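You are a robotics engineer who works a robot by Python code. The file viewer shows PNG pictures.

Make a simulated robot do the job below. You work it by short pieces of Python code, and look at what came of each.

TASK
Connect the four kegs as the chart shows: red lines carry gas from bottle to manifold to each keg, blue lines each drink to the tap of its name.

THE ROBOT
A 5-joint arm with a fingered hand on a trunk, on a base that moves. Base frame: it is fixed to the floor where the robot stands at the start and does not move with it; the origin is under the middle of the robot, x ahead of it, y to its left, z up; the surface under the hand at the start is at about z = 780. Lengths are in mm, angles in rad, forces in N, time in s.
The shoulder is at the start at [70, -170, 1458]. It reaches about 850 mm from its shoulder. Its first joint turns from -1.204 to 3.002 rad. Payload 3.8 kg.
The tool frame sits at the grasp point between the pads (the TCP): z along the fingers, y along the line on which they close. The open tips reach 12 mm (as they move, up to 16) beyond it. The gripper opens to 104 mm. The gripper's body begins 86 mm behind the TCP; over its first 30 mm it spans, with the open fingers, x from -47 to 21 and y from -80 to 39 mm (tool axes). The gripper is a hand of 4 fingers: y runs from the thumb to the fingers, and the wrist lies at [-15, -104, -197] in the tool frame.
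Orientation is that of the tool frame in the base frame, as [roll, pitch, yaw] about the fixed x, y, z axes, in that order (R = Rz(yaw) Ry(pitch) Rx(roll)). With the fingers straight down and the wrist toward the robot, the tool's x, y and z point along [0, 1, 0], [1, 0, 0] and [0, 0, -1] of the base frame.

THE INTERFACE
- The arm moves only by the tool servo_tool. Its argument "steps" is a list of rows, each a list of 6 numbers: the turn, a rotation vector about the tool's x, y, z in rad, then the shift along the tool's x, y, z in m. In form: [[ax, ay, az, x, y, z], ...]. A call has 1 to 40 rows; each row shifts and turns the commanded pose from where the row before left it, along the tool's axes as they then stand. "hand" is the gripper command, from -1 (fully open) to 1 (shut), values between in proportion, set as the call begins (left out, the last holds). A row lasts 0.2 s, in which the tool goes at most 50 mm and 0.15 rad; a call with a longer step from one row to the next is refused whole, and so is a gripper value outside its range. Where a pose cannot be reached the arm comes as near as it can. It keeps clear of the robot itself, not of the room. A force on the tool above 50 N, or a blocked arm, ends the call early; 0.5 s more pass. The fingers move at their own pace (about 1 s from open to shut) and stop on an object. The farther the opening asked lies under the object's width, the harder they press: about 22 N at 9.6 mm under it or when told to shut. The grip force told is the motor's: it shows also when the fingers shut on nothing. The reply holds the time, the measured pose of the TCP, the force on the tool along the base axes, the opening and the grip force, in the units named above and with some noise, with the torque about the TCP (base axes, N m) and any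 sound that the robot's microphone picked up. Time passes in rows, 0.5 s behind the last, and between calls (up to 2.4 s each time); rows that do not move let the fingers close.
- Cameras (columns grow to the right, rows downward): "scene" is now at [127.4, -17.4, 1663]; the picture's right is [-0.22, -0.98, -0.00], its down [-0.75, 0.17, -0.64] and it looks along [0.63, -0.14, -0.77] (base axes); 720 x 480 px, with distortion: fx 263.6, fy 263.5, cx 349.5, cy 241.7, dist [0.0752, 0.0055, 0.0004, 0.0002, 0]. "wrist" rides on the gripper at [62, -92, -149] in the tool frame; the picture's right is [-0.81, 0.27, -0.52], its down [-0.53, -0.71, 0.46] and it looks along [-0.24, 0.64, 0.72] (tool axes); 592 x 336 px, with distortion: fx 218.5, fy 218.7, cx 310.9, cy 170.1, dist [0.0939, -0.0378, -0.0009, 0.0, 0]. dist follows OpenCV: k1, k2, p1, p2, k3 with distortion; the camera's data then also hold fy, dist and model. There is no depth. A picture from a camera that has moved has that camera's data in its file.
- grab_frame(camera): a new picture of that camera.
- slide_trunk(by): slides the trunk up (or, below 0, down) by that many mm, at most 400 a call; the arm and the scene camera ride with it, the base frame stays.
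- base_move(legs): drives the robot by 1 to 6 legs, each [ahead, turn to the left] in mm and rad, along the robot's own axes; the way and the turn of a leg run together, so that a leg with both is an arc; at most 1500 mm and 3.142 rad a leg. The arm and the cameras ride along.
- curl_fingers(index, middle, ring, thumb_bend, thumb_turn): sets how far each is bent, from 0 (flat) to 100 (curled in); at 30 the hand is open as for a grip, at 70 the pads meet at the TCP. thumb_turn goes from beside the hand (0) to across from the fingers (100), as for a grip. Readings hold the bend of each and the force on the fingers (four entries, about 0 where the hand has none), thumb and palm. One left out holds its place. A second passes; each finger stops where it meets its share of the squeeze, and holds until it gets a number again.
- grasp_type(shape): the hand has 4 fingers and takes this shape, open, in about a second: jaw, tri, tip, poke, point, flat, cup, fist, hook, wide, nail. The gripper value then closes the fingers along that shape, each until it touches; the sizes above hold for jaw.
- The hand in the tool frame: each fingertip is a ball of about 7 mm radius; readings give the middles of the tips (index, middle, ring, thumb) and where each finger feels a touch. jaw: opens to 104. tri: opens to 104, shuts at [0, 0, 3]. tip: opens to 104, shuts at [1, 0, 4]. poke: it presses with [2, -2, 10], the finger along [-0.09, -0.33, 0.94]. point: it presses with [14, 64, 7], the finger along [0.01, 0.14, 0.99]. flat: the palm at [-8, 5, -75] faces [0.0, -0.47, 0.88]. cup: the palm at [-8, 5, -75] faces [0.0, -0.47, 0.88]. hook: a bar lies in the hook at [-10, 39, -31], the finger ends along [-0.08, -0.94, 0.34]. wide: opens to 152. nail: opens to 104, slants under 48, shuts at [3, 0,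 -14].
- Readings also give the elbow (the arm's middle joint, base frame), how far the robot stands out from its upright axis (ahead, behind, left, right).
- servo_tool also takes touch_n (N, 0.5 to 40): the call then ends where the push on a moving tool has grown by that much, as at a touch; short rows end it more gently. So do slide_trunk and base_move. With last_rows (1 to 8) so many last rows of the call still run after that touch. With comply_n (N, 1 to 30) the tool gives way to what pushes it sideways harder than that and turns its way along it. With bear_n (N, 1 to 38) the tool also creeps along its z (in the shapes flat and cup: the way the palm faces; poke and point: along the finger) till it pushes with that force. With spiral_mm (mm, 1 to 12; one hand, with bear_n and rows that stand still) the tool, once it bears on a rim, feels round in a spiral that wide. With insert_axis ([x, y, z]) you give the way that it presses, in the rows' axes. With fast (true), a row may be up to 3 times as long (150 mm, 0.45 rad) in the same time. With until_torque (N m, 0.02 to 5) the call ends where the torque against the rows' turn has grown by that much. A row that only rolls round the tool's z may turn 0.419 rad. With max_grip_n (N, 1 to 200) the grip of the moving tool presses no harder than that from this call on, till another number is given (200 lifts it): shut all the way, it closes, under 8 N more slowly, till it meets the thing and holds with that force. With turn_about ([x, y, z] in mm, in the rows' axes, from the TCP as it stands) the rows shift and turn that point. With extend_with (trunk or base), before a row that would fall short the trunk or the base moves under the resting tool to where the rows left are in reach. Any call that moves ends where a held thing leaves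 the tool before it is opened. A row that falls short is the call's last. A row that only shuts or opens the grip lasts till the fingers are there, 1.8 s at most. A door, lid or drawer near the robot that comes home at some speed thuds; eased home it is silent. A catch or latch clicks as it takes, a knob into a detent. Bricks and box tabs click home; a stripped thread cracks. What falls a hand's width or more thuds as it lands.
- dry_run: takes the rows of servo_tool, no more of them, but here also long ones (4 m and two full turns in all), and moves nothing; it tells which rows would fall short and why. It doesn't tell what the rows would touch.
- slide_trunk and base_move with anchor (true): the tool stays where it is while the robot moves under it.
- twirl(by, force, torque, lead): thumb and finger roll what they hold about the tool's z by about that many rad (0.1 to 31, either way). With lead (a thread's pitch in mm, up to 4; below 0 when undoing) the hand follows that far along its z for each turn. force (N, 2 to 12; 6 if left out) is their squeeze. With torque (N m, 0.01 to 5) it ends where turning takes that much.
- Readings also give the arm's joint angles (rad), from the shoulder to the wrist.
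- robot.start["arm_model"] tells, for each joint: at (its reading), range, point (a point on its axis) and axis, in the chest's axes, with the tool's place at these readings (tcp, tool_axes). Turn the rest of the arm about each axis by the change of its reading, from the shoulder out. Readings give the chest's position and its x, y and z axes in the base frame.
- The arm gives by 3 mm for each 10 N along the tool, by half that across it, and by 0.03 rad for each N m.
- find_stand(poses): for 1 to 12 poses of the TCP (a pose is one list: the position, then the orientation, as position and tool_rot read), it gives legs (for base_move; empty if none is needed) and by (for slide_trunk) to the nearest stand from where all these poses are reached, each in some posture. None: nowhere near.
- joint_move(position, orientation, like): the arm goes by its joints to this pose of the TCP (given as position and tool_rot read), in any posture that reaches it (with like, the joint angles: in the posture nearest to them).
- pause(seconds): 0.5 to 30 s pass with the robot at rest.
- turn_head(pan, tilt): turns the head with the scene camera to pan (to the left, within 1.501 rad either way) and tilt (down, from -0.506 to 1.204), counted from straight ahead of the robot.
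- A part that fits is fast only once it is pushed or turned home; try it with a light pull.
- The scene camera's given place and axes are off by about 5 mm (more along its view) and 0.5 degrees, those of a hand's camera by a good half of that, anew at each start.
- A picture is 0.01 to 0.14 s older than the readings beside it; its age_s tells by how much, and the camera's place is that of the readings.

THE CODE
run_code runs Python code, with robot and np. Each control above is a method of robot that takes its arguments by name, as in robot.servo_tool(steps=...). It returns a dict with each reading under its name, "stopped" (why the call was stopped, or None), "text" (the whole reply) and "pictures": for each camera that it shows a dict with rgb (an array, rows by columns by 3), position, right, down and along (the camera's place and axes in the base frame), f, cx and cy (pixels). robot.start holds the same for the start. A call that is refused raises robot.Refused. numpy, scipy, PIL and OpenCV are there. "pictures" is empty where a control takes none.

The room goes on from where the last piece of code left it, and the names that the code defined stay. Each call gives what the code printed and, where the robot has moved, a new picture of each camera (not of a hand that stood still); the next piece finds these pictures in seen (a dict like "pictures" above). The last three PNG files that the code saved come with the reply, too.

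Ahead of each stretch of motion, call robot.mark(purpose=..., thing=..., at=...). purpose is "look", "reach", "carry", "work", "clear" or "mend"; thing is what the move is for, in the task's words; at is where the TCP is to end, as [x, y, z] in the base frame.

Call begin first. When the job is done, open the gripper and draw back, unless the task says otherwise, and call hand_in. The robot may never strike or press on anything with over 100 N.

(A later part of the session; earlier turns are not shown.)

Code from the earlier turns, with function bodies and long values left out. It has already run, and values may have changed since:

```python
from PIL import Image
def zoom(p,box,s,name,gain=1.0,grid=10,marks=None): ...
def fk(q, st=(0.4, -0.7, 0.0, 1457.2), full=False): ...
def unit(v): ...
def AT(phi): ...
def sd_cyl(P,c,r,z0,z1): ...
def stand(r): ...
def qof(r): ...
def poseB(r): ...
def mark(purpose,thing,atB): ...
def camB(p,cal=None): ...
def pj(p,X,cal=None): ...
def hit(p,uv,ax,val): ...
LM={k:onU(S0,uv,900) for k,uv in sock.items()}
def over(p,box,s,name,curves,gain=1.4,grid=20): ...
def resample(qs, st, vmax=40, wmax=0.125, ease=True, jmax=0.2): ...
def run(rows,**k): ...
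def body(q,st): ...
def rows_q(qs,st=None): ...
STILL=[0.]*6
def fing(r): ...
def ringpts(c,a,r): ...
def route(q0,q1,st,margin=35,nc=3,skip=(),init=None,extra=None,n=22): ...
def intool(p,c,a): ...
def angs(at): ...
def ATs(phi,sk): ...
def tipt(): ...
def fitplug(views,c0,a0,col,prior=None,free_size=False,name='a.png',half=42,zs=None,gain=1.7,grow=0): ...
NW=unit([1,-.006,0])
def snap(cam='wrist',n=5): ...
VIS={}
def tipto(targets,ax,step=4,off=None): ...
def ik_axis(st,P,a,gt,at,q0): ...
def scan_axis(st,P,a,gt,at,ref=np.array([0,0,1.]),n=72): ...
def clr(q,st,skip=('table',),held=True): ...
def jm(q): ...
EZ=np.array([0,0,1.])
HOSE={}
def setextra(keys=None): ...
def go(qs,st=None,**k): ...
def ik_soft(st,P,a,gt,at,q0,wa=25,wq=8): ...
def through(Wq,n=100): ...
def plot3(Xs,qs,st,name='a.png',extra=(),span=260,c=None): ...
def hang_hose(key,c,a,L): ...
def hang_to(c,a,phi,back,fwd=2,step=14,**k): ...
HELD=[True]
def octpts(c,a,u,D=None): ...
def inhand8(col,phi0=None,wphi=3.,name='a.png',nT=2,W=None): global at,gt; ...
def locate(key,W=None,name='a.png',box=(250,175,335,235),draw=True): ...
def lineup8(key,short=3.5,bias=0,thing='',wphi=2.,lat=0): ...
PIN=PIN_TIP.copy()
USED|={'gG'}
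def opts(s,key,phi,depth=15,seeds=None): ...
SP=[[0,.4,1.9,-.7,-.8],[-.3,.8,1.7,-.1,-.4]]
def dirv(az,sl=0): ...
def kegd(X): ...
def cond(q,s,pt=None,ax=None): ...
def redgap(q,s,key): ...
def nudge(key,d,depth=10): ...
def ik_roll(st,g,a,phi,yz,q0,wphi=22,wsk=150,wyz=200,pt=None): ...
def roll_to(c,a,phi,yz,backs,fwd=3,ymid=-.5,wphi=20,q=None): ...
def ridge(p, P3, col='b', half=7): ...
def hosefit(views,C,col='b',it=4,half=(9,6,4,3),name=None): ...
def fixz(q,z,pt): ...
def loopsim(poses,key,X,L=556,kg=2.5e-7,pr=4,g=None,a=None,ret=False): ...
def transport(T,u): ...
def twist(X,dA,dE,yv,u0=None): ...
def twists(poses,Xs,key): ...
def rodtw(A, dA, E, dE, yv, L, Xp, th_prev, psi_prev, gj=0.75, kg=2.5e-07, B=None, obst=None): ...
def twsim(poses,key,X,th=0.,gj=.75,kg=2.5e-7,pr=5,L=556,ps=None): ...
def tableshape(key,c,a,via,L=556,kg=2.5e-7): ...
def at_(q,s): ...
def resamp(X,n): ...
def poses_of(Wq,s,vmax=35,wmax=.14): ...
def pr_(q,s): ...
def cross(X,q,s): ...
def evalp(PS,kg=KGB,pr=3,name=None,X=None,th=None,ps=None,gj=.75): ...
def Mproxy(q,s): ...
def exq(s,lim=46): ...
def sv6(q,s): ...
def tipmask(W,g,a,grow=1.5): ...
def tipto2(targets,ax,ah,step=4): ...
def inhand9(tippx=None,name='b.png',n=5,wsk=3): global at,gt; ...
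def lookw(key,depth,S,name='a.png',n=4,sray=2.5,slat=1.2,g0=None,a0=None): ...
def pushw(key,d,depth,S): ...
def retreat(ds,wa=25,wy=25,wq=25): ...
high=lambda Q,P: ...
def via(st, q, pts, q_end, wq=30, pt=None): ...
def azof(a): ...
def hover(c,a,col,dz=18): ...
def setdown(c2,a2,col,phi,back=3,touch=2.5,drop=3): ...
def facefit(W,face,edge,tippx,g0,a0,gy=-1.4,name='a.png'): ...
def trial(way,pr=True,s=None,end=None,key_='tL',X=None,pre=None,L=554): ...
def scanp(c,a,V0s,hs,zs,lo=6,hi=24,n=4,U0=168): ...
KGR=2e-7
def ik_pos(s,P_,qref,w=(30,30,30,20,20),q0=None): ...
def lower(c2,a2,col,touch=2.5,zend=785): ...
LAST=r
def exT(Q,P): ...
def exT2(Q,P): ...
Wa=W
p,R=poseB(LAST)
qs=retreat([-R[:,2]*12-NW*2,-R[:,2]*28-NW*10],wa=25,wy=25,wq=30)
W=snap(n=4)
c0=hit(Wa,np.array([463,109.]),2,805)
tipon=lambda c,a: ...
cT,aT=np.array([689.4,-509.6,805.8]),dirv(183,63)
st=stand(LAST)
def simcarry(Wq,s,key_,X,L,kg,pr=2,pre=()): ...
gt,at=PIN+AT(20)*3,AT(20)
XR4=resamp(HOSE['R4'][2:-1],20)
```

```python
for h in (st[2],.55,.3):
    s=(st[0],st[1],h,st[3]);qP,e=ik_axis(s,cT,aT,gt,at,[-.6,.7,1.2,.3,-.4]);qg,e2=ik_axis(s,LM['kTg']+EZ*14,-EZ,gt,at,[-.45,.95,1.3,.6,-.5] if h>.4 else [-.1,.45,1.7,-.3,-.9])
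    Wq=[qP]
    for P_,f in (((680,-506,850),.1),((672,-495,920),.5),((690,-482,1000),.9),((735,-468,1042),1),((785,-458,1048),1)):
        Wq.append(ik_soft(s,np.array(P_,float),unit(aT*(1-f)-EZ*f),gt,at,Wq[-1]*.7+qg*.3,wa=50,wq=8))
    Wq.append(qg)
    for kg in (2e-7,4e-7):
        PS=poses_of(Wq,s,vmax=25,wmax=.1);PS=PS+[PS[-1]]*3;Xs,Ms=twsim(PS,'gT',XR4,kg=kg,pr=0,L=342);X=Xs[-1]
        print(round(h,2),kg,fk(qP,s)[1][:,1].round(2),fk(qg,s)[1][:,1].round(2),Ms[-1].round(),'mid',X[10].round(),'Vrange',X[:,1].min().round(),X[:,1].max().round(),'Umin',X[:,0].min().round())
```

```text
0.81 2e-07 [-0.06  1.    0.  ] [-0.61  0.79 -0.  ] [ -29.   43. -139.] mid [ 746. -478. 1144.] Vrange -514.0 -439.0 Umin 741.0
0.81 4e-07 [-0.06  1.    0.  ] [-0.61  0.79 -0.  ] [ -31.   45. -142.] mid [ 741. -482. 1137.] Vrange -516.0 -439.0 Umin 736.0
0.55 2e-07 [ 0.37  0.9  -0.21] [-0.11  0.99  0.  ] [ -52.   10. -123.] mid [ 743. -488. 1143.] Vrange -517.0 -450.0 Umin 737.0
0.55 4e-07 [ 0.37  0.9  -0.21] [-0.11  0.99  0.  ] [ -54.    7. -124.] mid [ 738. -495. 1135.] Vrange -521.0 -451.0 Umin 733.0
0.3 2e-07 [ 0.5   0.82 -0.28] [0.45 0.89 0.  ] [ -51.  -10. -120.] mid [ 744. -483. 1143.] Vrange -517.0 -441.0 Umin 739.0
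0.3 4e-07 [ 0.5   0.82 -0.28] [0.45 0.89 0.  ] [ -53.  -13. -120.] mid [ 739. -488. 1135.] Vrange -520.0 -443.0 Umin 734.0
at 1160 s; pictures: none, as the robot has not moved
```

```python
setextra(['R5','R2','R1','R3','B4','B3','R4']);st=stand(LAST);q0=qof(LAST)
a_=AT(20);n_=np.array([-a_[2],0,a_[0]])
qG,e=ik_axis(st,cT,aT,PIN+a_*2.5,a_,[-.7,.76,1.1,.57,-.29]);p,R=fk(qG,st)
q1=ik_soft(st,cT,aT,PIN+a_*2.5+n_*24,a_,qG,wa=120,wq=6);q2=ik_soft(st,cT+[0,0,14],aT,PIN+a_*2.5+n_*62,a_,q1,wa=40,wq=12);print(qG.round(2),q1.round(2),q2.round(2),angs(fk(q1,st)[1].T@aT))
B=route(q0,q2,st,margin=45,nc=4,n=26)
qs=resample(through(list(B[:-8:6])+[q2,q1]),st,vmax=40,wmax=.13,jmax=.16);print(len(qs))
for q in list(qs[::2])+[qs[-1]]: p,R=fk(q,st);print(q.round(2),p.round(),R[:,2].round(2),clr(q,st,())[:2],round(sv6(q,st)))
```

```text
[-0.7   0.76  1.1   0.57 -0.29] [-0.76  0.78  1.11  0.68 -0.3 ] [-0.87  0.84  1.09  0.91 -0.32] phi 20.0 skew 0.0
22
[-0.85  1.43  0.74  1.16 -1.96] [ 872. -537. 1086.] [ 0.36  0.93 -0.1 ] (31, 'x6') 154
[-0.87  1.39  0.73  1.17 -1.81] [ 858. -556. 1065.] [ 0.46  0.88 -0.12] (45, 'x6') 150
[-0.9   1.33  0.75  1.17 -1.62] [ 834. -574. 1037.] [ 0.56  0.81 -0.17] (56, 'x6') 143
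[-0.92  1.29  0.79  1.16 -1.43] [ 809. -583. 1011.] [ 0.64  0.73 -0.23] (60, 'x6') 136
[-0.94  1.24  0.83  1.16 -1.23] [ 783. -586.  987.] [ 0.69  0.65 -0.31] (60, 'x6') 130
[-0.95  1.2   0.88  1.15 -1.03] [ 757. -584.  966.] [ 0.72  0.57 -0.4 ] (59, 'x6') 125
[-0.95  1.15  0.93  1.13 -0.83] [ 733. -577.  945.] [ 0.71  0.5  -0.49] (57, 'x6') 119
[-0.95  1.1   0.99  1.09 -0.62] [ 708. -565.  925.] [ 0.68  0.44 -0.58] (55, 'counter') 112
[-0.93  1.03  1.05  1.04 -0.44] [ 682. -547.  903.] [ 0.64  0.38 -0.66] (44, 'counter') 105
[-0.88  0.89  1.09  0.94 -0.32] [ 647. -531.  865.] [ 0.63  0.31 -0.72] (50, 'counter') 92
[-0.78  0.78  1.1   0.73 -0.31] [ 657. -516.  825.] [ 0.66  0.15 -0.73] (41, 'x6') 80
[-0.76  0.78  1.11  0.68 -0.3 ] [ 667. -513.  821.] [ 0.67  0.12 -0.73] (31, 'x6') 79
at 1160 s; pictures: none, as the robot has not moved
```

```python
mark('reach','the free plug of the red TONIC gas line',fk(qG,st)[0])
r=go(qs,hand=.36)
Wb=W;W=snap(n=4);P,R=W['pose']
for vs,nm in (([W],None),([W,Wa,Wb],'a.png')):
    cc,aa=fitplug(vs,cT,aT,'r',tipon,half=36,name=nm,grow=-1);g_,a_=intool(W,cc,aa);print(cc.round(1),azof(aa),round(np.degrees(np.arcsin(-aa[2])),1),round(fitplug.cost,1),g_.round(1),angs(a_))
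```

```text
t=1165.1 stop=None P=[ 664.9 -511.9  821.4] F=[-0.4  0.8  0.2] T=[ 0.   -0.02  0.  ] w=33.7 gf=0.1 q=[-0.763  0.777  1.114  0.679 -0.302] st=[ 170.166 -300.769    0.807 1412.3  ]
    ["joints allow a turn about the tool's z of: [0.0, 0.0]"]
[ 688.9 -512.5  807.2] 177.8 69.1 0.4 [-8.6 -4.1 25.4] phi 26.6 skew 1.3
[ 689.8 -511.1  806. ] -170.5 62.7 11.1 [-8.6 -2.8 27.2] phi 19.8 skew -2.9
at 1165 s; pictures: scene, wrist, a.png
```

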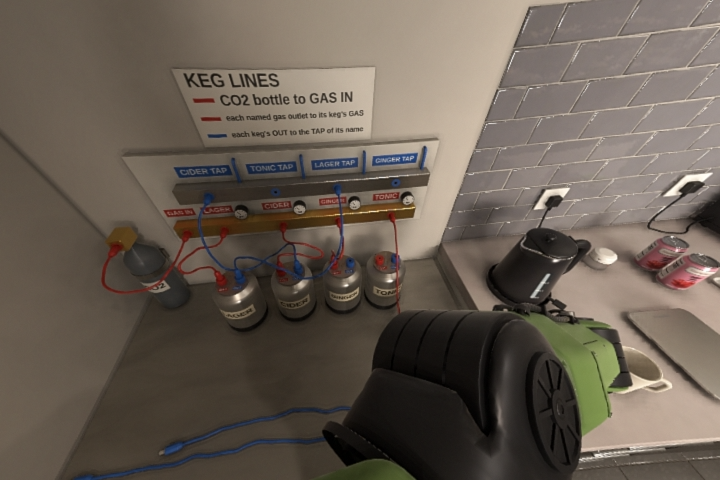

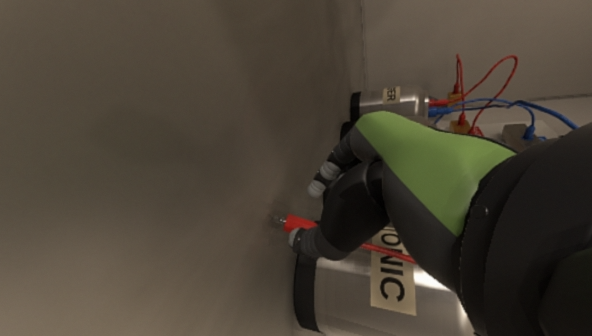

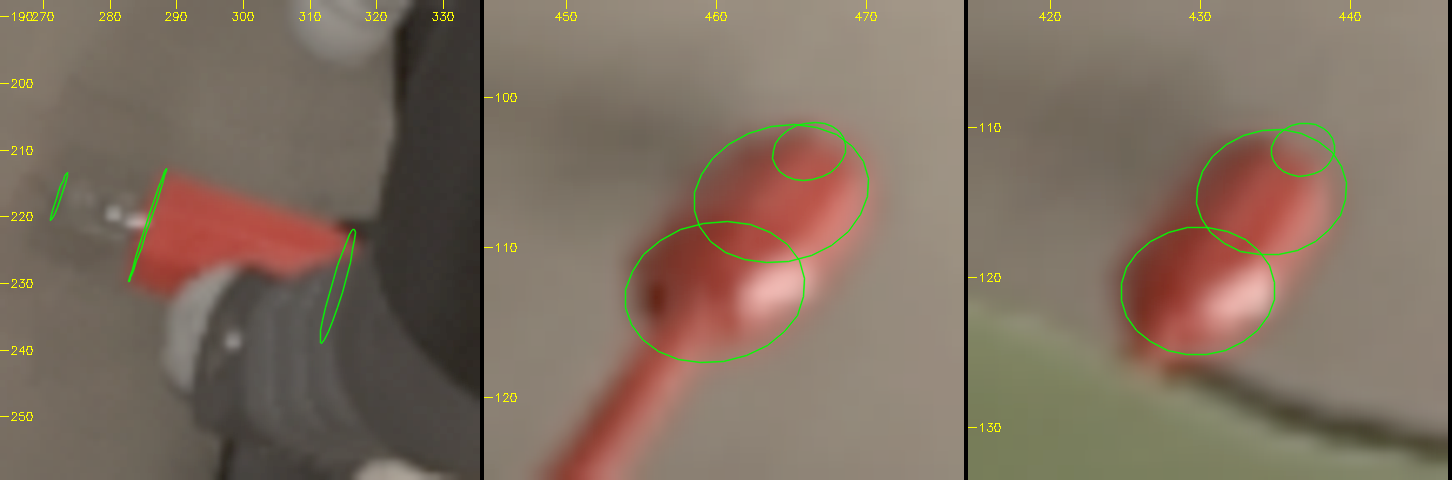

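```python
c,a=np.array([689.6,-511.2,806.]),dirv(185,63)
Pm,Rm=poseB(LAST);cm=Pm+Rm@(R.T@(c-P));am=Rm@(R.T@a)
r=hang_to(cm,am,20,.5,fwd=2.5,step=10,hand=.5)
Wc=W;W=snap(n=3);P,R=W['pose']
for vs,nm in (([W],'a.png'),([W,Wc,Wa],None)):
    cc,aa=fitplug(vs,c,a,'r',lambda c_,a_:tipon(c_,a_)+[(np.degrees(np.arcsin(-a_[2]))-63)*.5],half=34,name=nm,grow=-2);g_,a_=intool(W,cc,aa);print(cc.round(1),azof(aa),round(fitplug.cost,1),g_.round(1),angs(a_),'offset',round((g_[2]-3.3)*a_[0]-(g_[0]-.3)*a_[2],1))
```

```text
t=1166.4 stop=None P=[ 689.  -510.4  812. ] F=[ 0.3 -0.2 -0.7] T=[-0.01 -0.02 -0.01] w=26.8 gf=0.1 q=[-0.712  0.777  1.119  0.557 -0.286] st=[ 170.153 -300.67     0.807 1411.3  ]
    ["joints allow a turn about the tool's z of: [0.0, 0.0]"]
[ 689.2 -511.5  806.1] -172.1 0.9 [ 2.8 -0.4  4.9] phi 20.4 skew -1.2 offset 0.7
[ 689.5 -511.4  805.9] -170.5 8.7 [ 2.7 -0.2  5.3] phi 19.9 skew -2.0 offset 1.1
at 1166 s; pictures: scene, wrist, a.png
```

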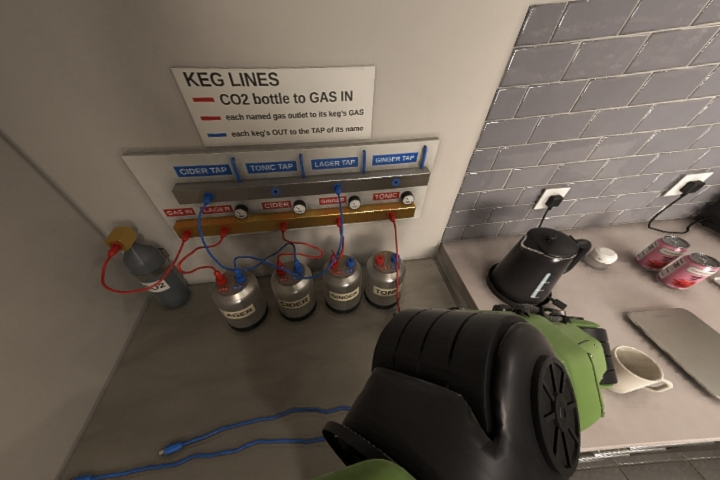

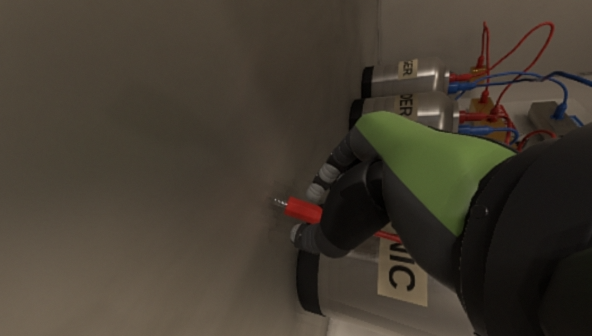

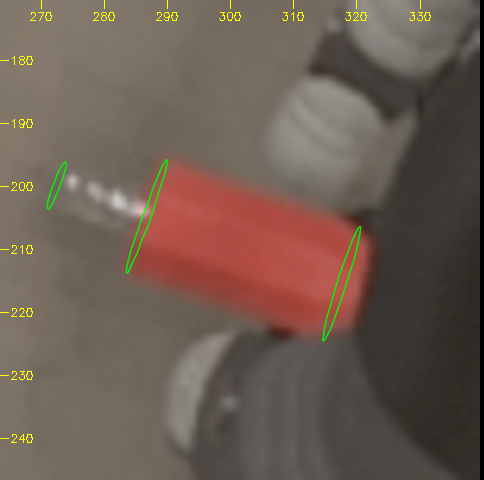

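```python
r=run([STILL]*5,hand=1);fing(r);HELD[0]=True
gt,at=np.array([2.8,-.5,5.3]),ATs(20,-1);inhand8('r',20,2.5,nT=0)
```

```text
t=1168.3 stop=None P=[ 689.1 -510.7  811.9] F=[ 0.2 -0.7  0.2] T=[ 0.   -0.02  0.01] w=11.0 gf=21.8 q=[-0.709  0.771  1.115  0.557 -0.288] st=[ 170.318 -301.96     0.807 1412.4  ]
    ['mean force: [-0.01, -0.16, 0.02]', 'touch: [[1.3, 7.2, 3.4], -, -, [-0.2, -9.4, 3.1]]', "joints allow a turn about the tool's z of: [0.0, 0.0]"]
   tips [[1.5, 10.9, 4.2], [-9.0, -4.0, -55.9], [-24.7, -5.4, -63.9], [-0.7, -13.0, 1.7]] forces [19.4, 0.1, 0.0, 0.0, 19.5, 0.0] bend [67.0, 99.0, 100.0, 65.0, 100.0]
   in hand [ 1.9 -0.8  6.6] phi 21.9 skew -4.2 offset 2.5 ym -0.8 cost 8.0 tip px [271.7 203.1] 19.4 [1.5, 10.9, 4.2] [-0.7, -13.0, 1.7]
at 1168 s; pictures: scene, wrist, a.png
```

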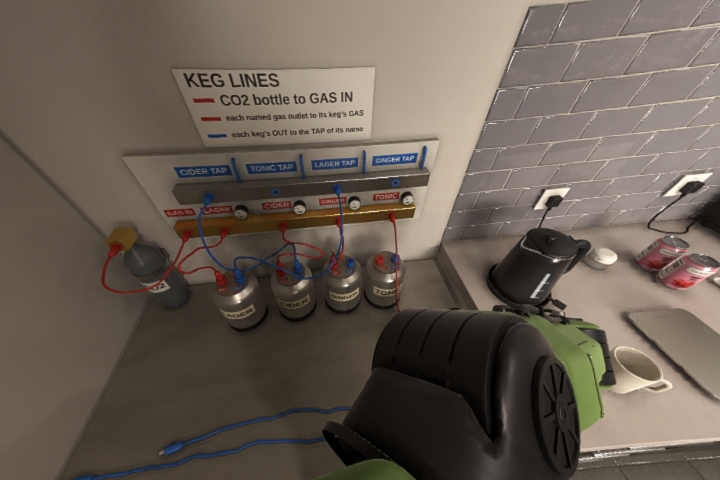

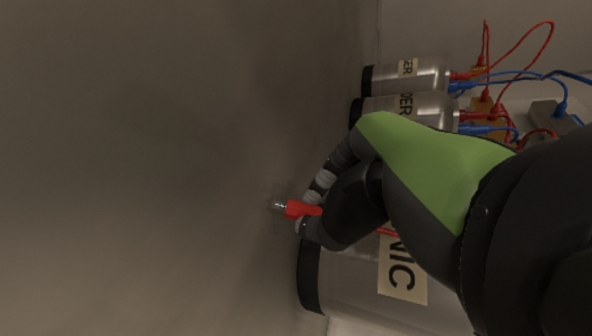

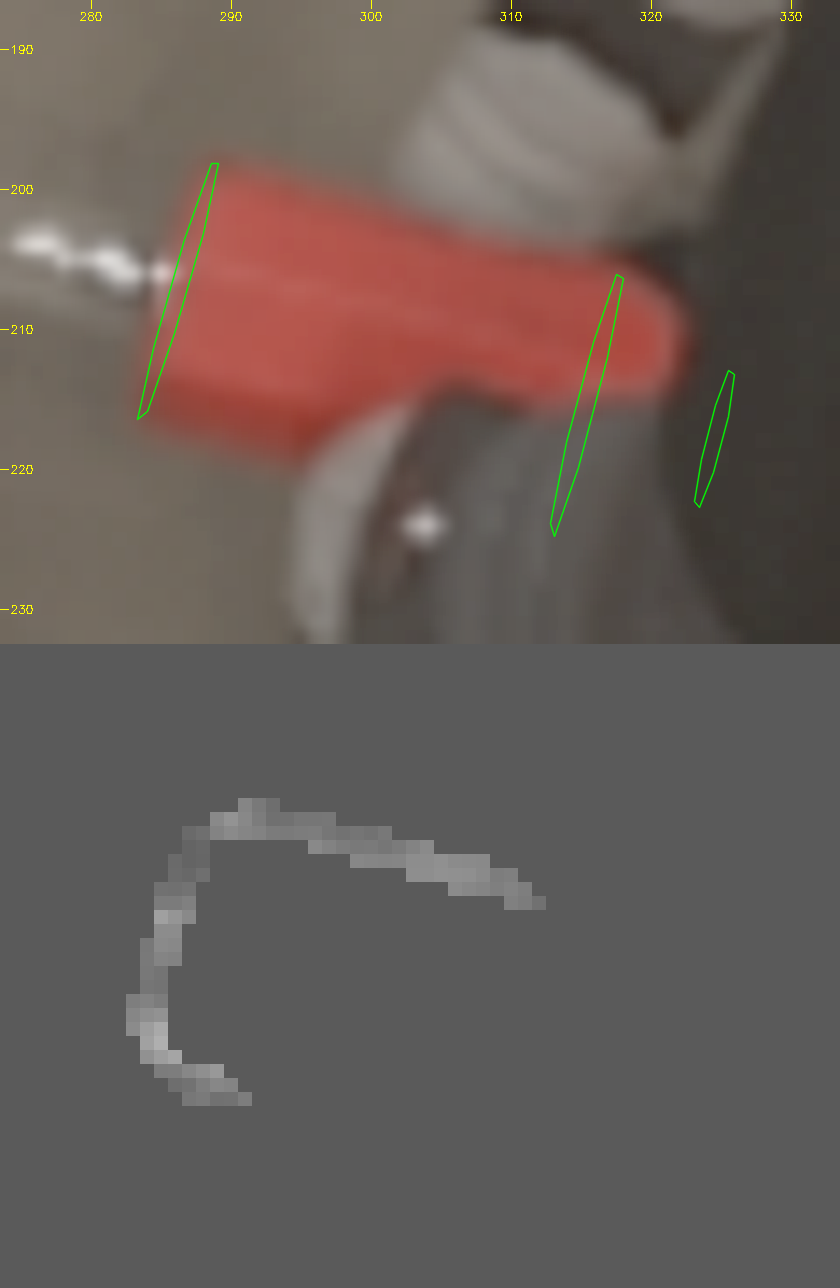

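```python
gt,at=np.array([2.3,-1,6.]),ATs(21,-3.5);st=stand(LAST);q0=qof(LAST);key='kTg';setextra(['R5','R2','R1','R3','B4','B3'])
def postgap(q,s,k2):
    g=LM[k2];P,r=body(q,s);d=sd_cyl(P,g[:2],12.5,970,990.5)-r;return round(d[:25].min(),1),int(d[:25].argmin())
for h in (st[2],.68):
  s=(st[0],st[1],h,st[3])
  for ph,sk in ((21,-3.5),(26,-3.5),(26,-8),(32,-6)):
    out=[]
    for d in (-14,13):
        q,e=ik_axis(s,LM[key]+EZ*(27-d),-EZ,gt,ATs(ph,sk),[-.6,1.15,1.,1.1,-.4]);out.append((q.round(2).tolist(),round(e,1),round(jm(q),2),clr(q,s)[:2],postgap(q,s,'kTo'),round(cond(q,s,gt,ATs(ph,sk))),fk(q,s)[1][:,1].round(2).tolist()))
    print(round(h,2),ph,sk,out[0][:3],out[1])
```

```text
0.81 21 -3.5 ([-0.59, 1.18, 0.89, 1.34, -0.38], np.float64(0.0), np.float64(0.54)) ([-0.57, 1.12, 0.9, 1.24, -0.4], np.float64(0.0), np.float64(0.55), (15, 'kegT'), (np.float64(16.0), 22), 90, [-0.6, 0.8, 0.06])
0.81 26 -3.5 ([-0.64, 1.24, 0.92, 1.3, -0.31], np.float64(0.0), np.float64(0.49)) ([-0.62, 1.17, 0.95, 1.19, -0.33], np.float64(0.0), np.float64(0.52), (17, 'kegT'), (np.float64(18.8), 22), 94, [-0.6, 0.8, 0.06])
0.81 26 -8 ([-0.59, 1.2, 0.89, 1.33, -0.25], np.float64(0.0), np.float64(0.54)) ([-0.57, 1.13, 0.91, 1.23, -0.27], np.float64(0.0), np.float64(0.56), (15, 'kegT'), (np.float64(16.1), 22), 91, [-0.57, 0.81, 0.14])
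0.81 32 -6 ([-0.67, 1.28, 0.95, 1.27, -0.19], np.float64(0.0), np.float64(0.46)) ([-0.65, 1.21, 0.98, 1.16, -0.2], np.float64(0.0), np.float64(0.48), (19, 'kegT'), (np.float64(20.5), 22), 97, [-0.57, 0.81, 0.1])
0.68 21 -3.5 ([-0.55, 1.19, 1.16, 1.01, -0.34], np.float64(0.0), np.float64(0.58)) ([-0.53, 1.1, 1.18, 0.9, -0.37], np.float64(0.0), np.float64(0.61), (15, 'kegT'), (np.float64(16.2), 22), 84, [-0.44, 0.9, 0.06])
0.68 26 -3.5 ([-0.59, 1.24, 1.2, 0.96, -0.26], np.float64(0.0), np.float64(0.54)) ([-0.57, 1.16, 1.23, 0.84, -0.28], np.float64(0.0), np.float64(0.57), (17, 'kegT'), (np.float64(18.9), 22), 84, [-0.43, 0.9, 0.06])
0.68 26 -8 ([-0.55, 1.21, 1.17, 1.0, -0.21], np.float64(0.0), np.float64(0.58)) ([-0.53, 1.12, 1.19, 0.89, -0.24], np.float64(0.0), np.float64(0.6), (15, 'kegT'), (np.float64(16.2), 22), 84, [-0.4, 0.91, 0.14])
0.68 32 -6 ([-0.61, 1.29, 1.22, 0.93, -0.13], np.float64(0.0), np.float64(0.52)) ([-0.59, 1.2, 1.26, 0.79, -0.15], np.float64(0.0), np.float64(0.54), (19, 'kegT'), (np.float64(20.6), 22), 82, [-0.39, 0.92, 0.1])
at 1168 s; pictures: none, as the robot has not moved
```

```python
a0=fk(q0,st)[1]@at;qg,e=ik_axis(st,LM[key]+EZ*(27+14),-EZ,gt,ATs(24,-4),[-.6,1.2,.9,1.3,-.35]);Wq=[q0]
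for P_,f in (((680,-507,850),.1),((674,-495,920),.5),((692,-482,1000),.9),((735,-468,1042),1),((785,-458,1046),1)):
    Wq.append(ik_soft(st,np.array(P_,float),unit(a0*(1-f)-EZ*f),gt,at,Wq[-1]*.7+qg*.3,wa=50,wq=8))
Wq.append(qg);qs=resample(through(Wq),st,vmax=28,wmax=.1);mc=min(clr(q,st,())[:2] for q in qs);print(len(qs),mc);assert mc[0]>30
mark('carry','the red TONIC gas line to the TONIC keg GAS post',fk(qg,st)[0])
r=go(qs);fing(r);at=ATs(24,-4)
inhand8('r',24,4,name='b.png',nT=0);locate(key)
```

```text
19 (39, 'table')
t=1171.6 stop=None P=[ 712.8 -476.  1031.3] F=[-0.2  1.   0.3] T=[-0.01 -0.06 -0.02] w=11.0 gf=21.6 q=[-0.853  1.229  0.977  1.557 -0.586] st=[ 170.231 -302.072    0.807 1412.4  ]
    ['touch: [[2.2, 6.7, 2.6], -, -, [2.3, -7.6, 3.5]]', "out of reach, approached as far as the arm can: row 13 (row 13: the arm can't take that pose from this posture; short by 19.0 mm and 0.017 rad)", "joints allow a turn about the tool's z of: [0.0, 0.0]"]
   tips [[1.5, 10.9, 4.2], [-8.1, -2.7, -59.1], [-24.9, -4.2, -65.6], [1.8, -13.1, 2.5]] forces [19.7, 0.0, 0.0, 0.0, 19.6, 0.1] bend [67.0, 100.0, 100.0, 65.0, 100.0]
   in hand [ 3.8 -0.5  5.6] phi 21.4 skew 1.5 offset 0.9 ym -0.5 cost 23.0 tip px [271.6 198.6] 19.7 [1.5, 10.9, 4.2] [1.8, -13.1, 2.5]
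post [ 0.102 -0.292  0.112 -0.     0.     0.    -0.002  0.154] 0.9
   tip-sock [-106.9  -15.5    7.7] along -63.2 across -87.6 axis [-0.085  0.048 -0.995] ray [ 0.46  0.88 -0.14] local [ 0.  -0.3  0.1]
at 1172 s; pictures: scene, wrist, b.png, a.png
```

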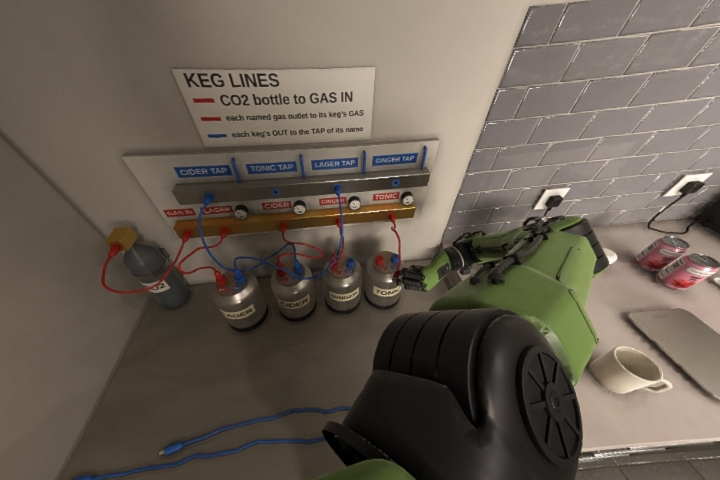

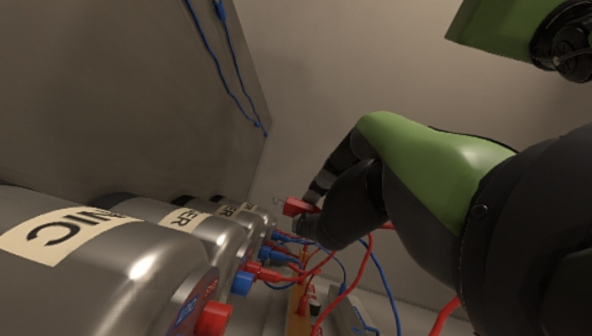

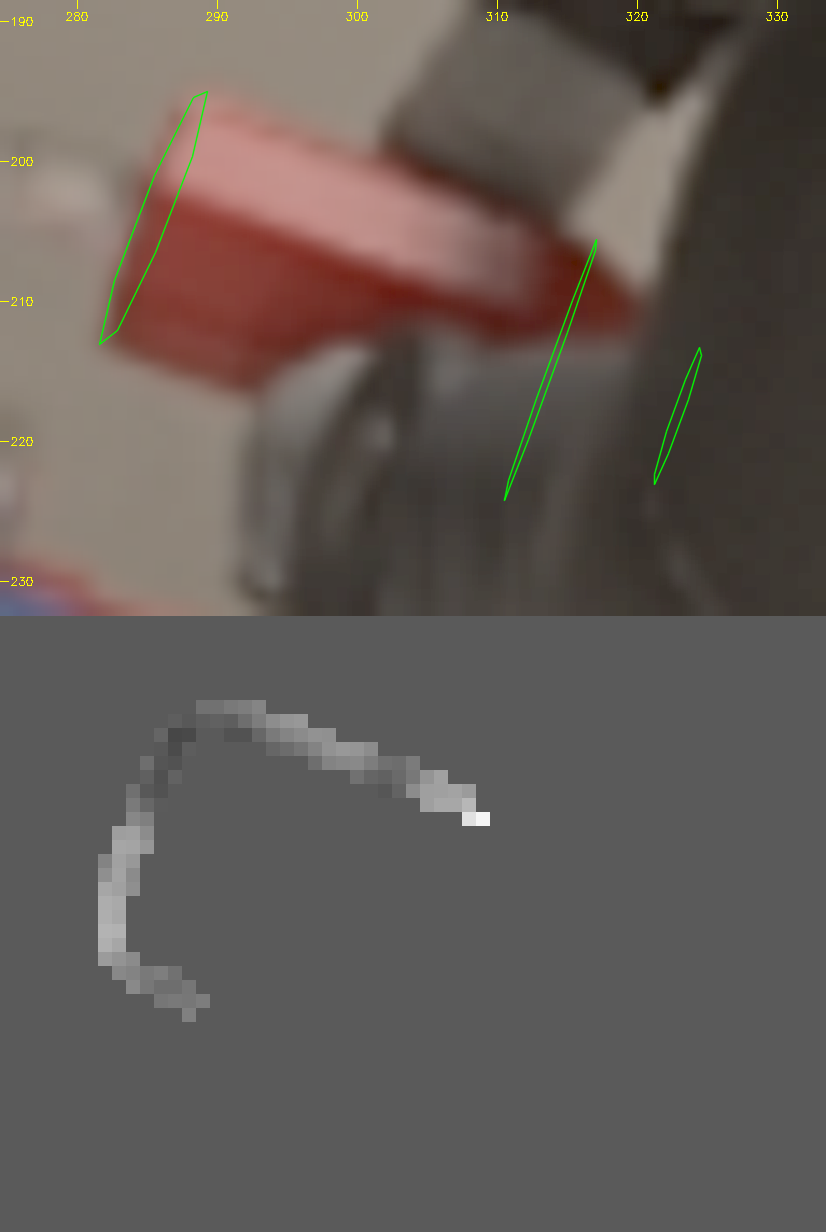

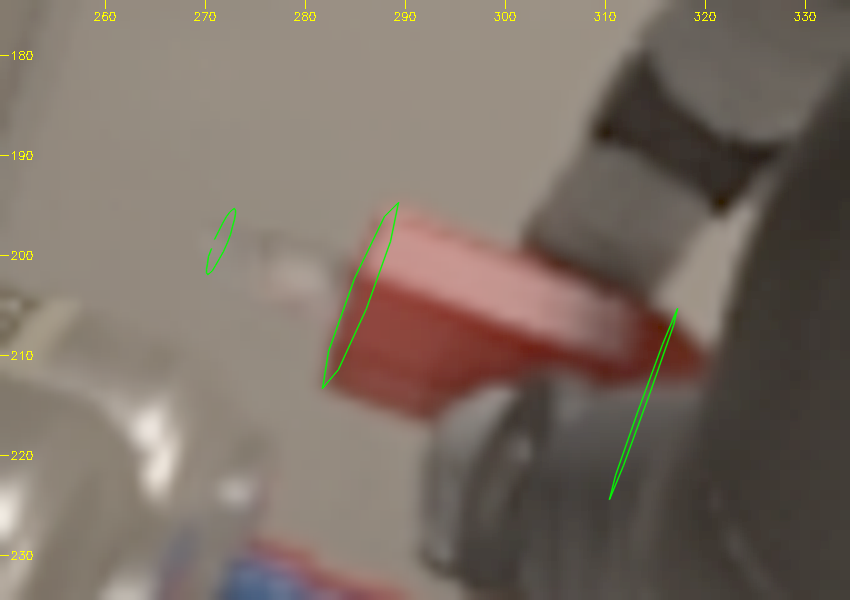

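```python
gt,at=np.array([3.3,-.7,5.8]),ATs(22,0);st=stand(LAST);q0=qof(LAST)
qg,e=ik_axis(st,LM[key]+EZ*(27+14),-EZ,gt,ATs(23.5,0),[-.6,1.2,.9,1.3,-.35]);print(qg.round(2))
qm=ik_pos(st,np.array([775,-462,1043.]),q0*.35+qg*.65+[0,0,0,-.06,0],w=(20,20,20,60,40))
qs=resample(through([q0,qm,qg]),st,vmax=24,wmax=.09)
for q in qs: p,R=fk(q,st);print(q.round(2),(p+R@tipt()).round(),(R@at).round(2),clr(q,st,())[:2])
r=go(qs);fing(r);at=ATs(23,0)
inhand8('r',23,4,name='b.png',nT=0);locate(key)
```

```text
[-0.65  1.24  0.93  1.29 -0.39]
[-0.85  1.23  0.98  1.56 -0.59] [ 715. -473. 1000.] [-0.06  0.04 -1.  ] (74, 'kegT')
[-0.85  1.26  0.98  1.54 -0.57] [ 726. -471. 1004.] [-0.05  0.01 -1.  ] (73, 'kegT')
[-0.85  1.32  0.98  1.5  -0.53] [ 746. -466. 1011.] [-0.05 -0.04 -1.  ] (69, 'kegT')
[-0.85  1.37  0.99  1.45 -0.49] [ 767. -464. 1016.] [-0.04 -0.11 -0.99] (65, 'kegT')
[-0.83  1.38  0.98  1.38 -0.44] [ 785. -466. 1012.] [-0.05 -0.14 -0.99] (59, 'kegT')
[-0.77  1.34  0.96  1.34 -0.42] [ 802. -463. 1012.] [-0.04 -0.11 -0.99] (57, 'kegT')
[-0.7   1.29  0.95  1.31 -0.4 ] [ 813. -460. 1010.] [-0.02 -0.07 -1.  ] (53, 'kegT')
[-0.66  1.25  0.94  1.3  -0.4 ] [ 818. -458. 1007.] [-0.02 -0.03 -1.  ] (49, 'kegT')
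[-0.65  1.24  0.93  1.29 -0.39] [ 820. -456. 1005.] [-0.02 -0.02 -1.  ] (46, 'kegT')
t=1174.4 stop=None P=[ 815.2 -455.3 1035.4] F=[-0.2  0.1 -0.2] T=[-0.06 -0.04  0.  ] w=11.1 gf=22.4 q=[-0.648  1.236  0.93   1.295 -0.4  ] st=[ 170.318 -301.96     0.807 1412.4  ]
    ['touch: [[1.5, 7.7, 3.8], -, -, [1.0, -7.7, 3.2]]', "joints allow a turn about the tool's z of: [0.0, -0.175]"]
   tips [[0.9, 11.2, 4.4], [-8.1, -2.7, -59.1], [-24.9, -4.2, -65.6], [0.7, -12.6, 1.8]] forces [21.1, 0.0, 0.1, 0.0, 20.7, 0.1] bend [67.0, 100.0, 100.0, 64.0, 100.0]
   in hand [ 2.8 -0.1  6.6] phi 24.9 skew 1.2 offset 1.9 ym -0.1 cost 15.1 tip px [272.3 200.3] 21.1 [0.9, 11.2, 4.4] [0.7, -12.6, 1.8]
post [ 0.496 -2.841  1.605  0.    -0.001 -0.     0.142  0.316] 2.6
   tip-sock [-0.6  4.4 11. ] along 4.0 across -1.8 axis [ 0.005  0.031 -0.999] ray [ 0.28  0.93 -0.25] local [ 0.6 -2.9  1.6]
at 1175 s; pictures: scene, wrist, b.png, a.png
```

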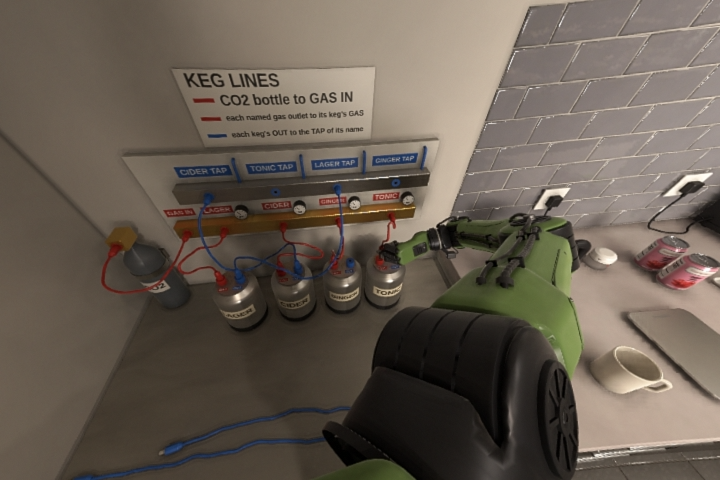

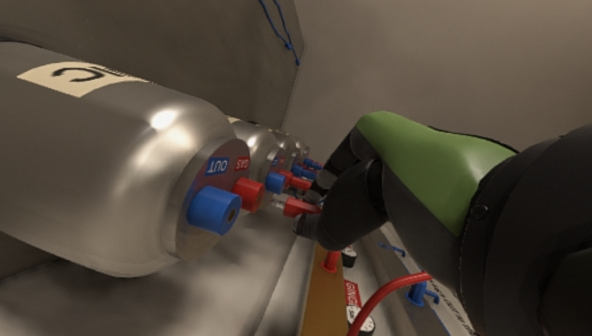

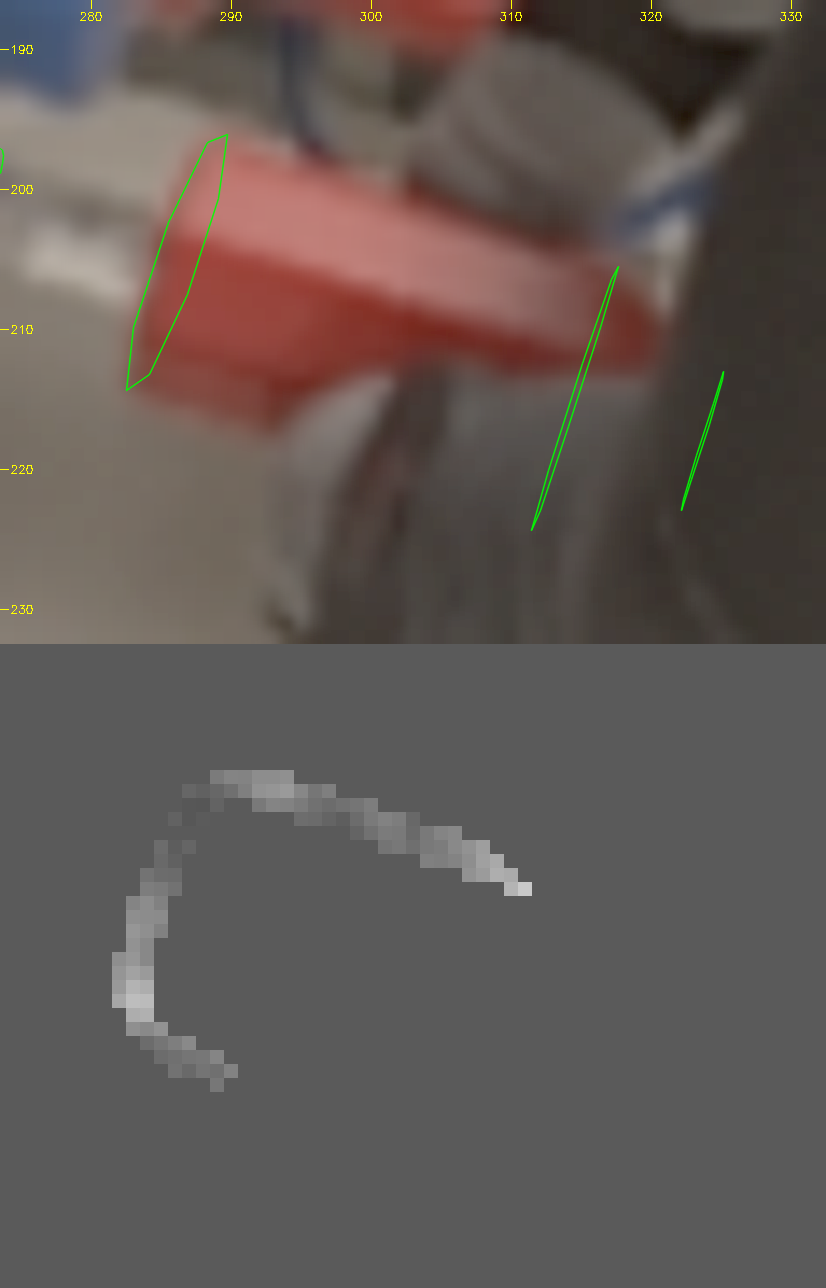

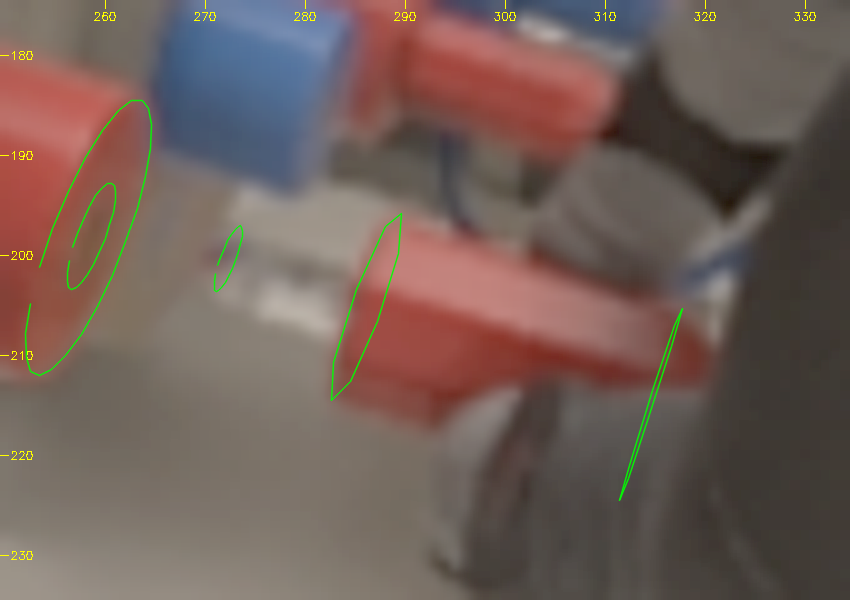

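```python
W=VIS['W'];P,R=W['pose'];rt=R.T@unit(P+R@gt-camB(W)[0]);gt=gt-rt*1.0;at=ATs(24.5,0.);locate(key,draw=False)
lineup8(key,short=4,bias=.5,thing='the red TONIC gas plug into the TONIC keg GAS post',wphi=2.5)
S=snap('scene',12);P,R=VIS['W']['pose'];cc=P+R@gt+LM[key]-VIS['S'];uv=pj(S,cc);b=(int(uv[0])-15,int(uv[1])-14,int(uv[0])+22,int(uv[1])+20);X=octpts(cc,R@at,R[:,1])
Image.fromarray(np.hstack([over(S,b,17,None,[X[list(range(i,i+8))+[i]] for i in(0,8)]+[ringpts(LM[k],EZ,12.3) for k in ('kTg','kTo')],1.7,5),zoom(S,b,17,None,1.7,5)])).save('b.png')
```

```text
post [ 0.496 -2.841  1.605  0.    -0.001 -0.     0.142  0.316] 2.6
   tip-sock [-0.6  2.9 11.1] along 2.6 across -1.4 axis [ 0.015  0.011 -1.   ] ray [ 0.28  0.93 -0.25] local [ 0.6 -2.9  1.6]
t=1175.6 stop=None P=[ 818.  -460.  1027.2] F=[ 0.   0.5 -0.2] T=[ 0.03 -0.04  0.  ] w=11.2 gf=21.7 q=[-0.651  1.23   0.937  1.258 -0.38 ] st=[ 170.417 -301.947    0.807 1412.4  ]
    ['touch: [[0.7, 7.6, 2.9], -, -, [-0.4, -8.5, 2.7]]', "joints allow a turn about the tool's z of: [0.0, -0.175]"]
   in hand [1.4 0.  6.9] phi 26.9 skew -4.4 offset 2.6 ym -0.0 cost 25.6 tip px [272.4 204.2] 21.2 [0.9, 11.2, 4.4] [-1.3, -12.9, 2.7]
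post [ 0.372 -3.244  0.092 -0.001  0.    -0.     0.126  0.346] 4.5
   tip-sock [3.9 1.  5.5] along 2.1 across 3.4 axis [ 0.081 -0.032 -0.996] ray [ 0.3   0.92 -0.23] local [ 0.4 -3.3 -0.1]
at 1176 s; pictures: scene, wrist, a.png, b.png
```

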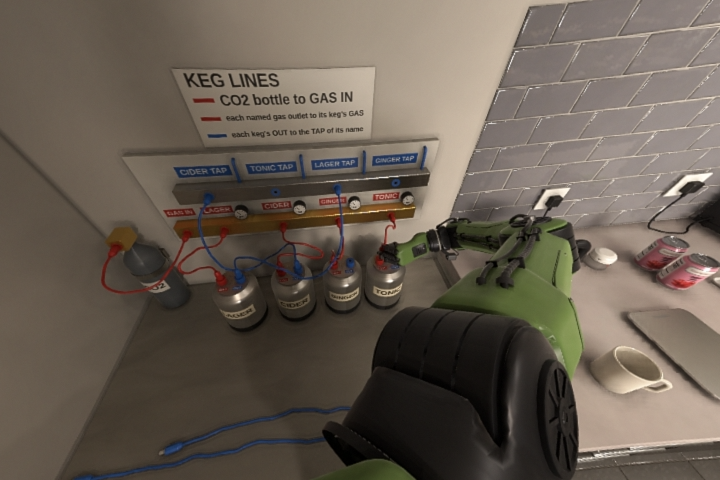

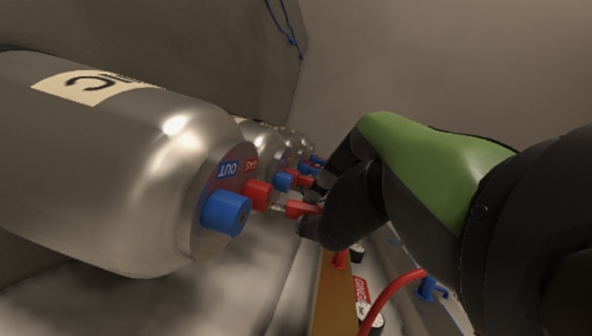

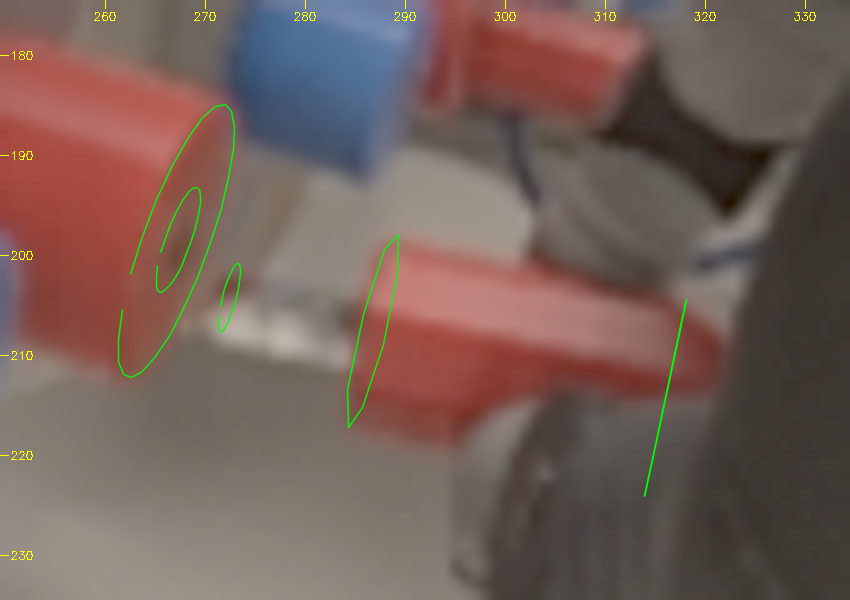

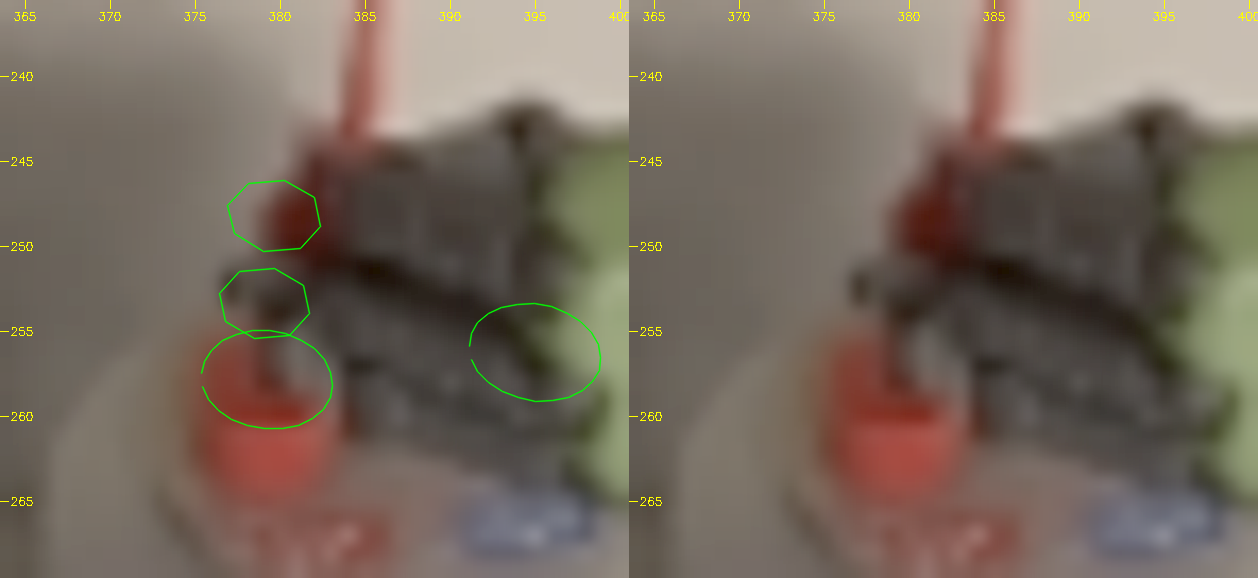

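```python
W=VIS['W'];P,R=W['pose'];rt=R.T@unit(P+R@gt-camB(W)[0]);gt=gt-rt*2.5;at=ATs(25.5,-5);print(gt.round(1),pj(W,P+R@tipt()).round(1));locate(key,draw=False)
qs=tipto([LM[key]+EZ*3+VIS['rd']*2.6],-EZ,4);r=run(rows_q(qs))
def postscene(key,name='b.png',n=12):
    S=snap('scene',n);P,R=VIS['W']['pose'];cc=P+R@gt+LM[key]-VIS['S'];uv=pj(S,cc);b=(int(uv[0])-15,int(uv[1])-14,int(uv[0])+18,int(uv[1])+20);X=octpts(cc,R@at,R[:,1])
    Image.fromarray(np.hstack([over(S,b,18,None,[X[list(range(i,i+8))+[i]] for i in(0,8,16)]+[ringpts(LM[key],EZ,12.3)],1.7,5),zoom(S,b,18,None,1.7,5)])).save(name);print('px/mm along',(pj(S,cc+VIS['rd'])-uv).round(2),'across',(pj(S,cc+VIS['lat'])-uv).round(2))
inhand8('r',25.5,2,name=None,nT=0);W=VIS['W'];P,R=W['pose'];gt=gt-rt*2.5;locate(key);postscene(key)
```

```text
[ 2.2 -1.2  4.8] [271.9 204. ]
post [ 0.369 -3.257  0.078 -0.001  0.    -0.     0.125  0.345] 4.5
   tip-sock [ 2.8 -2.   5.6] along -1.1 across 3.3 axis [ 0.069 -0.056 -0.996] ray [ 0.3   0.92 -0.23] local [ 0.4 -3.3 -0.1]
t=1177.0 stop=None P=[ 817.1 -456.8 1026.1] F=[-0.6  0.6  0.4] T=[ 0.01 -0.04 -0.03] w=11.3 gf=22.2 q=[-0.606  1.192  0.915  1.278 -0.298] st=[ 170.417 -301.947    0.807 1412.4  ]
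    ['touch: [[0.8, 7.8, 3.1], -, -, [0.0, -7.9, 2.3]]', "joints allow a turn about the tool's z of: [0.175, -0.175]"]
   in hand [ 1.8 -0.2  6.4] phi 27.6 skew -5.9 offset 2.0 ym -0.2 cost 15.5 tip px [271.9 204.8] 21.2 [0.9, 11.2, 4.4] [-1.3, -12.9, 2.7]
post [ 0.44  -3.628  0.433  0.001  0.001 -0.     0.055  0.478] 8.4
   tip-sock [1.4 3.  3.6] along 3.3 across 0.3 axis [ 0.038  0.014 -0.999] ray [ 0.35  0.92 -0.19] local [ 0.4 -3.6  0.6]
px/mm along [-0.32 -0.05] across [ 0.04 -0.23]
at 1178 s; pictures: scene, wrist, a.png, b.png
```

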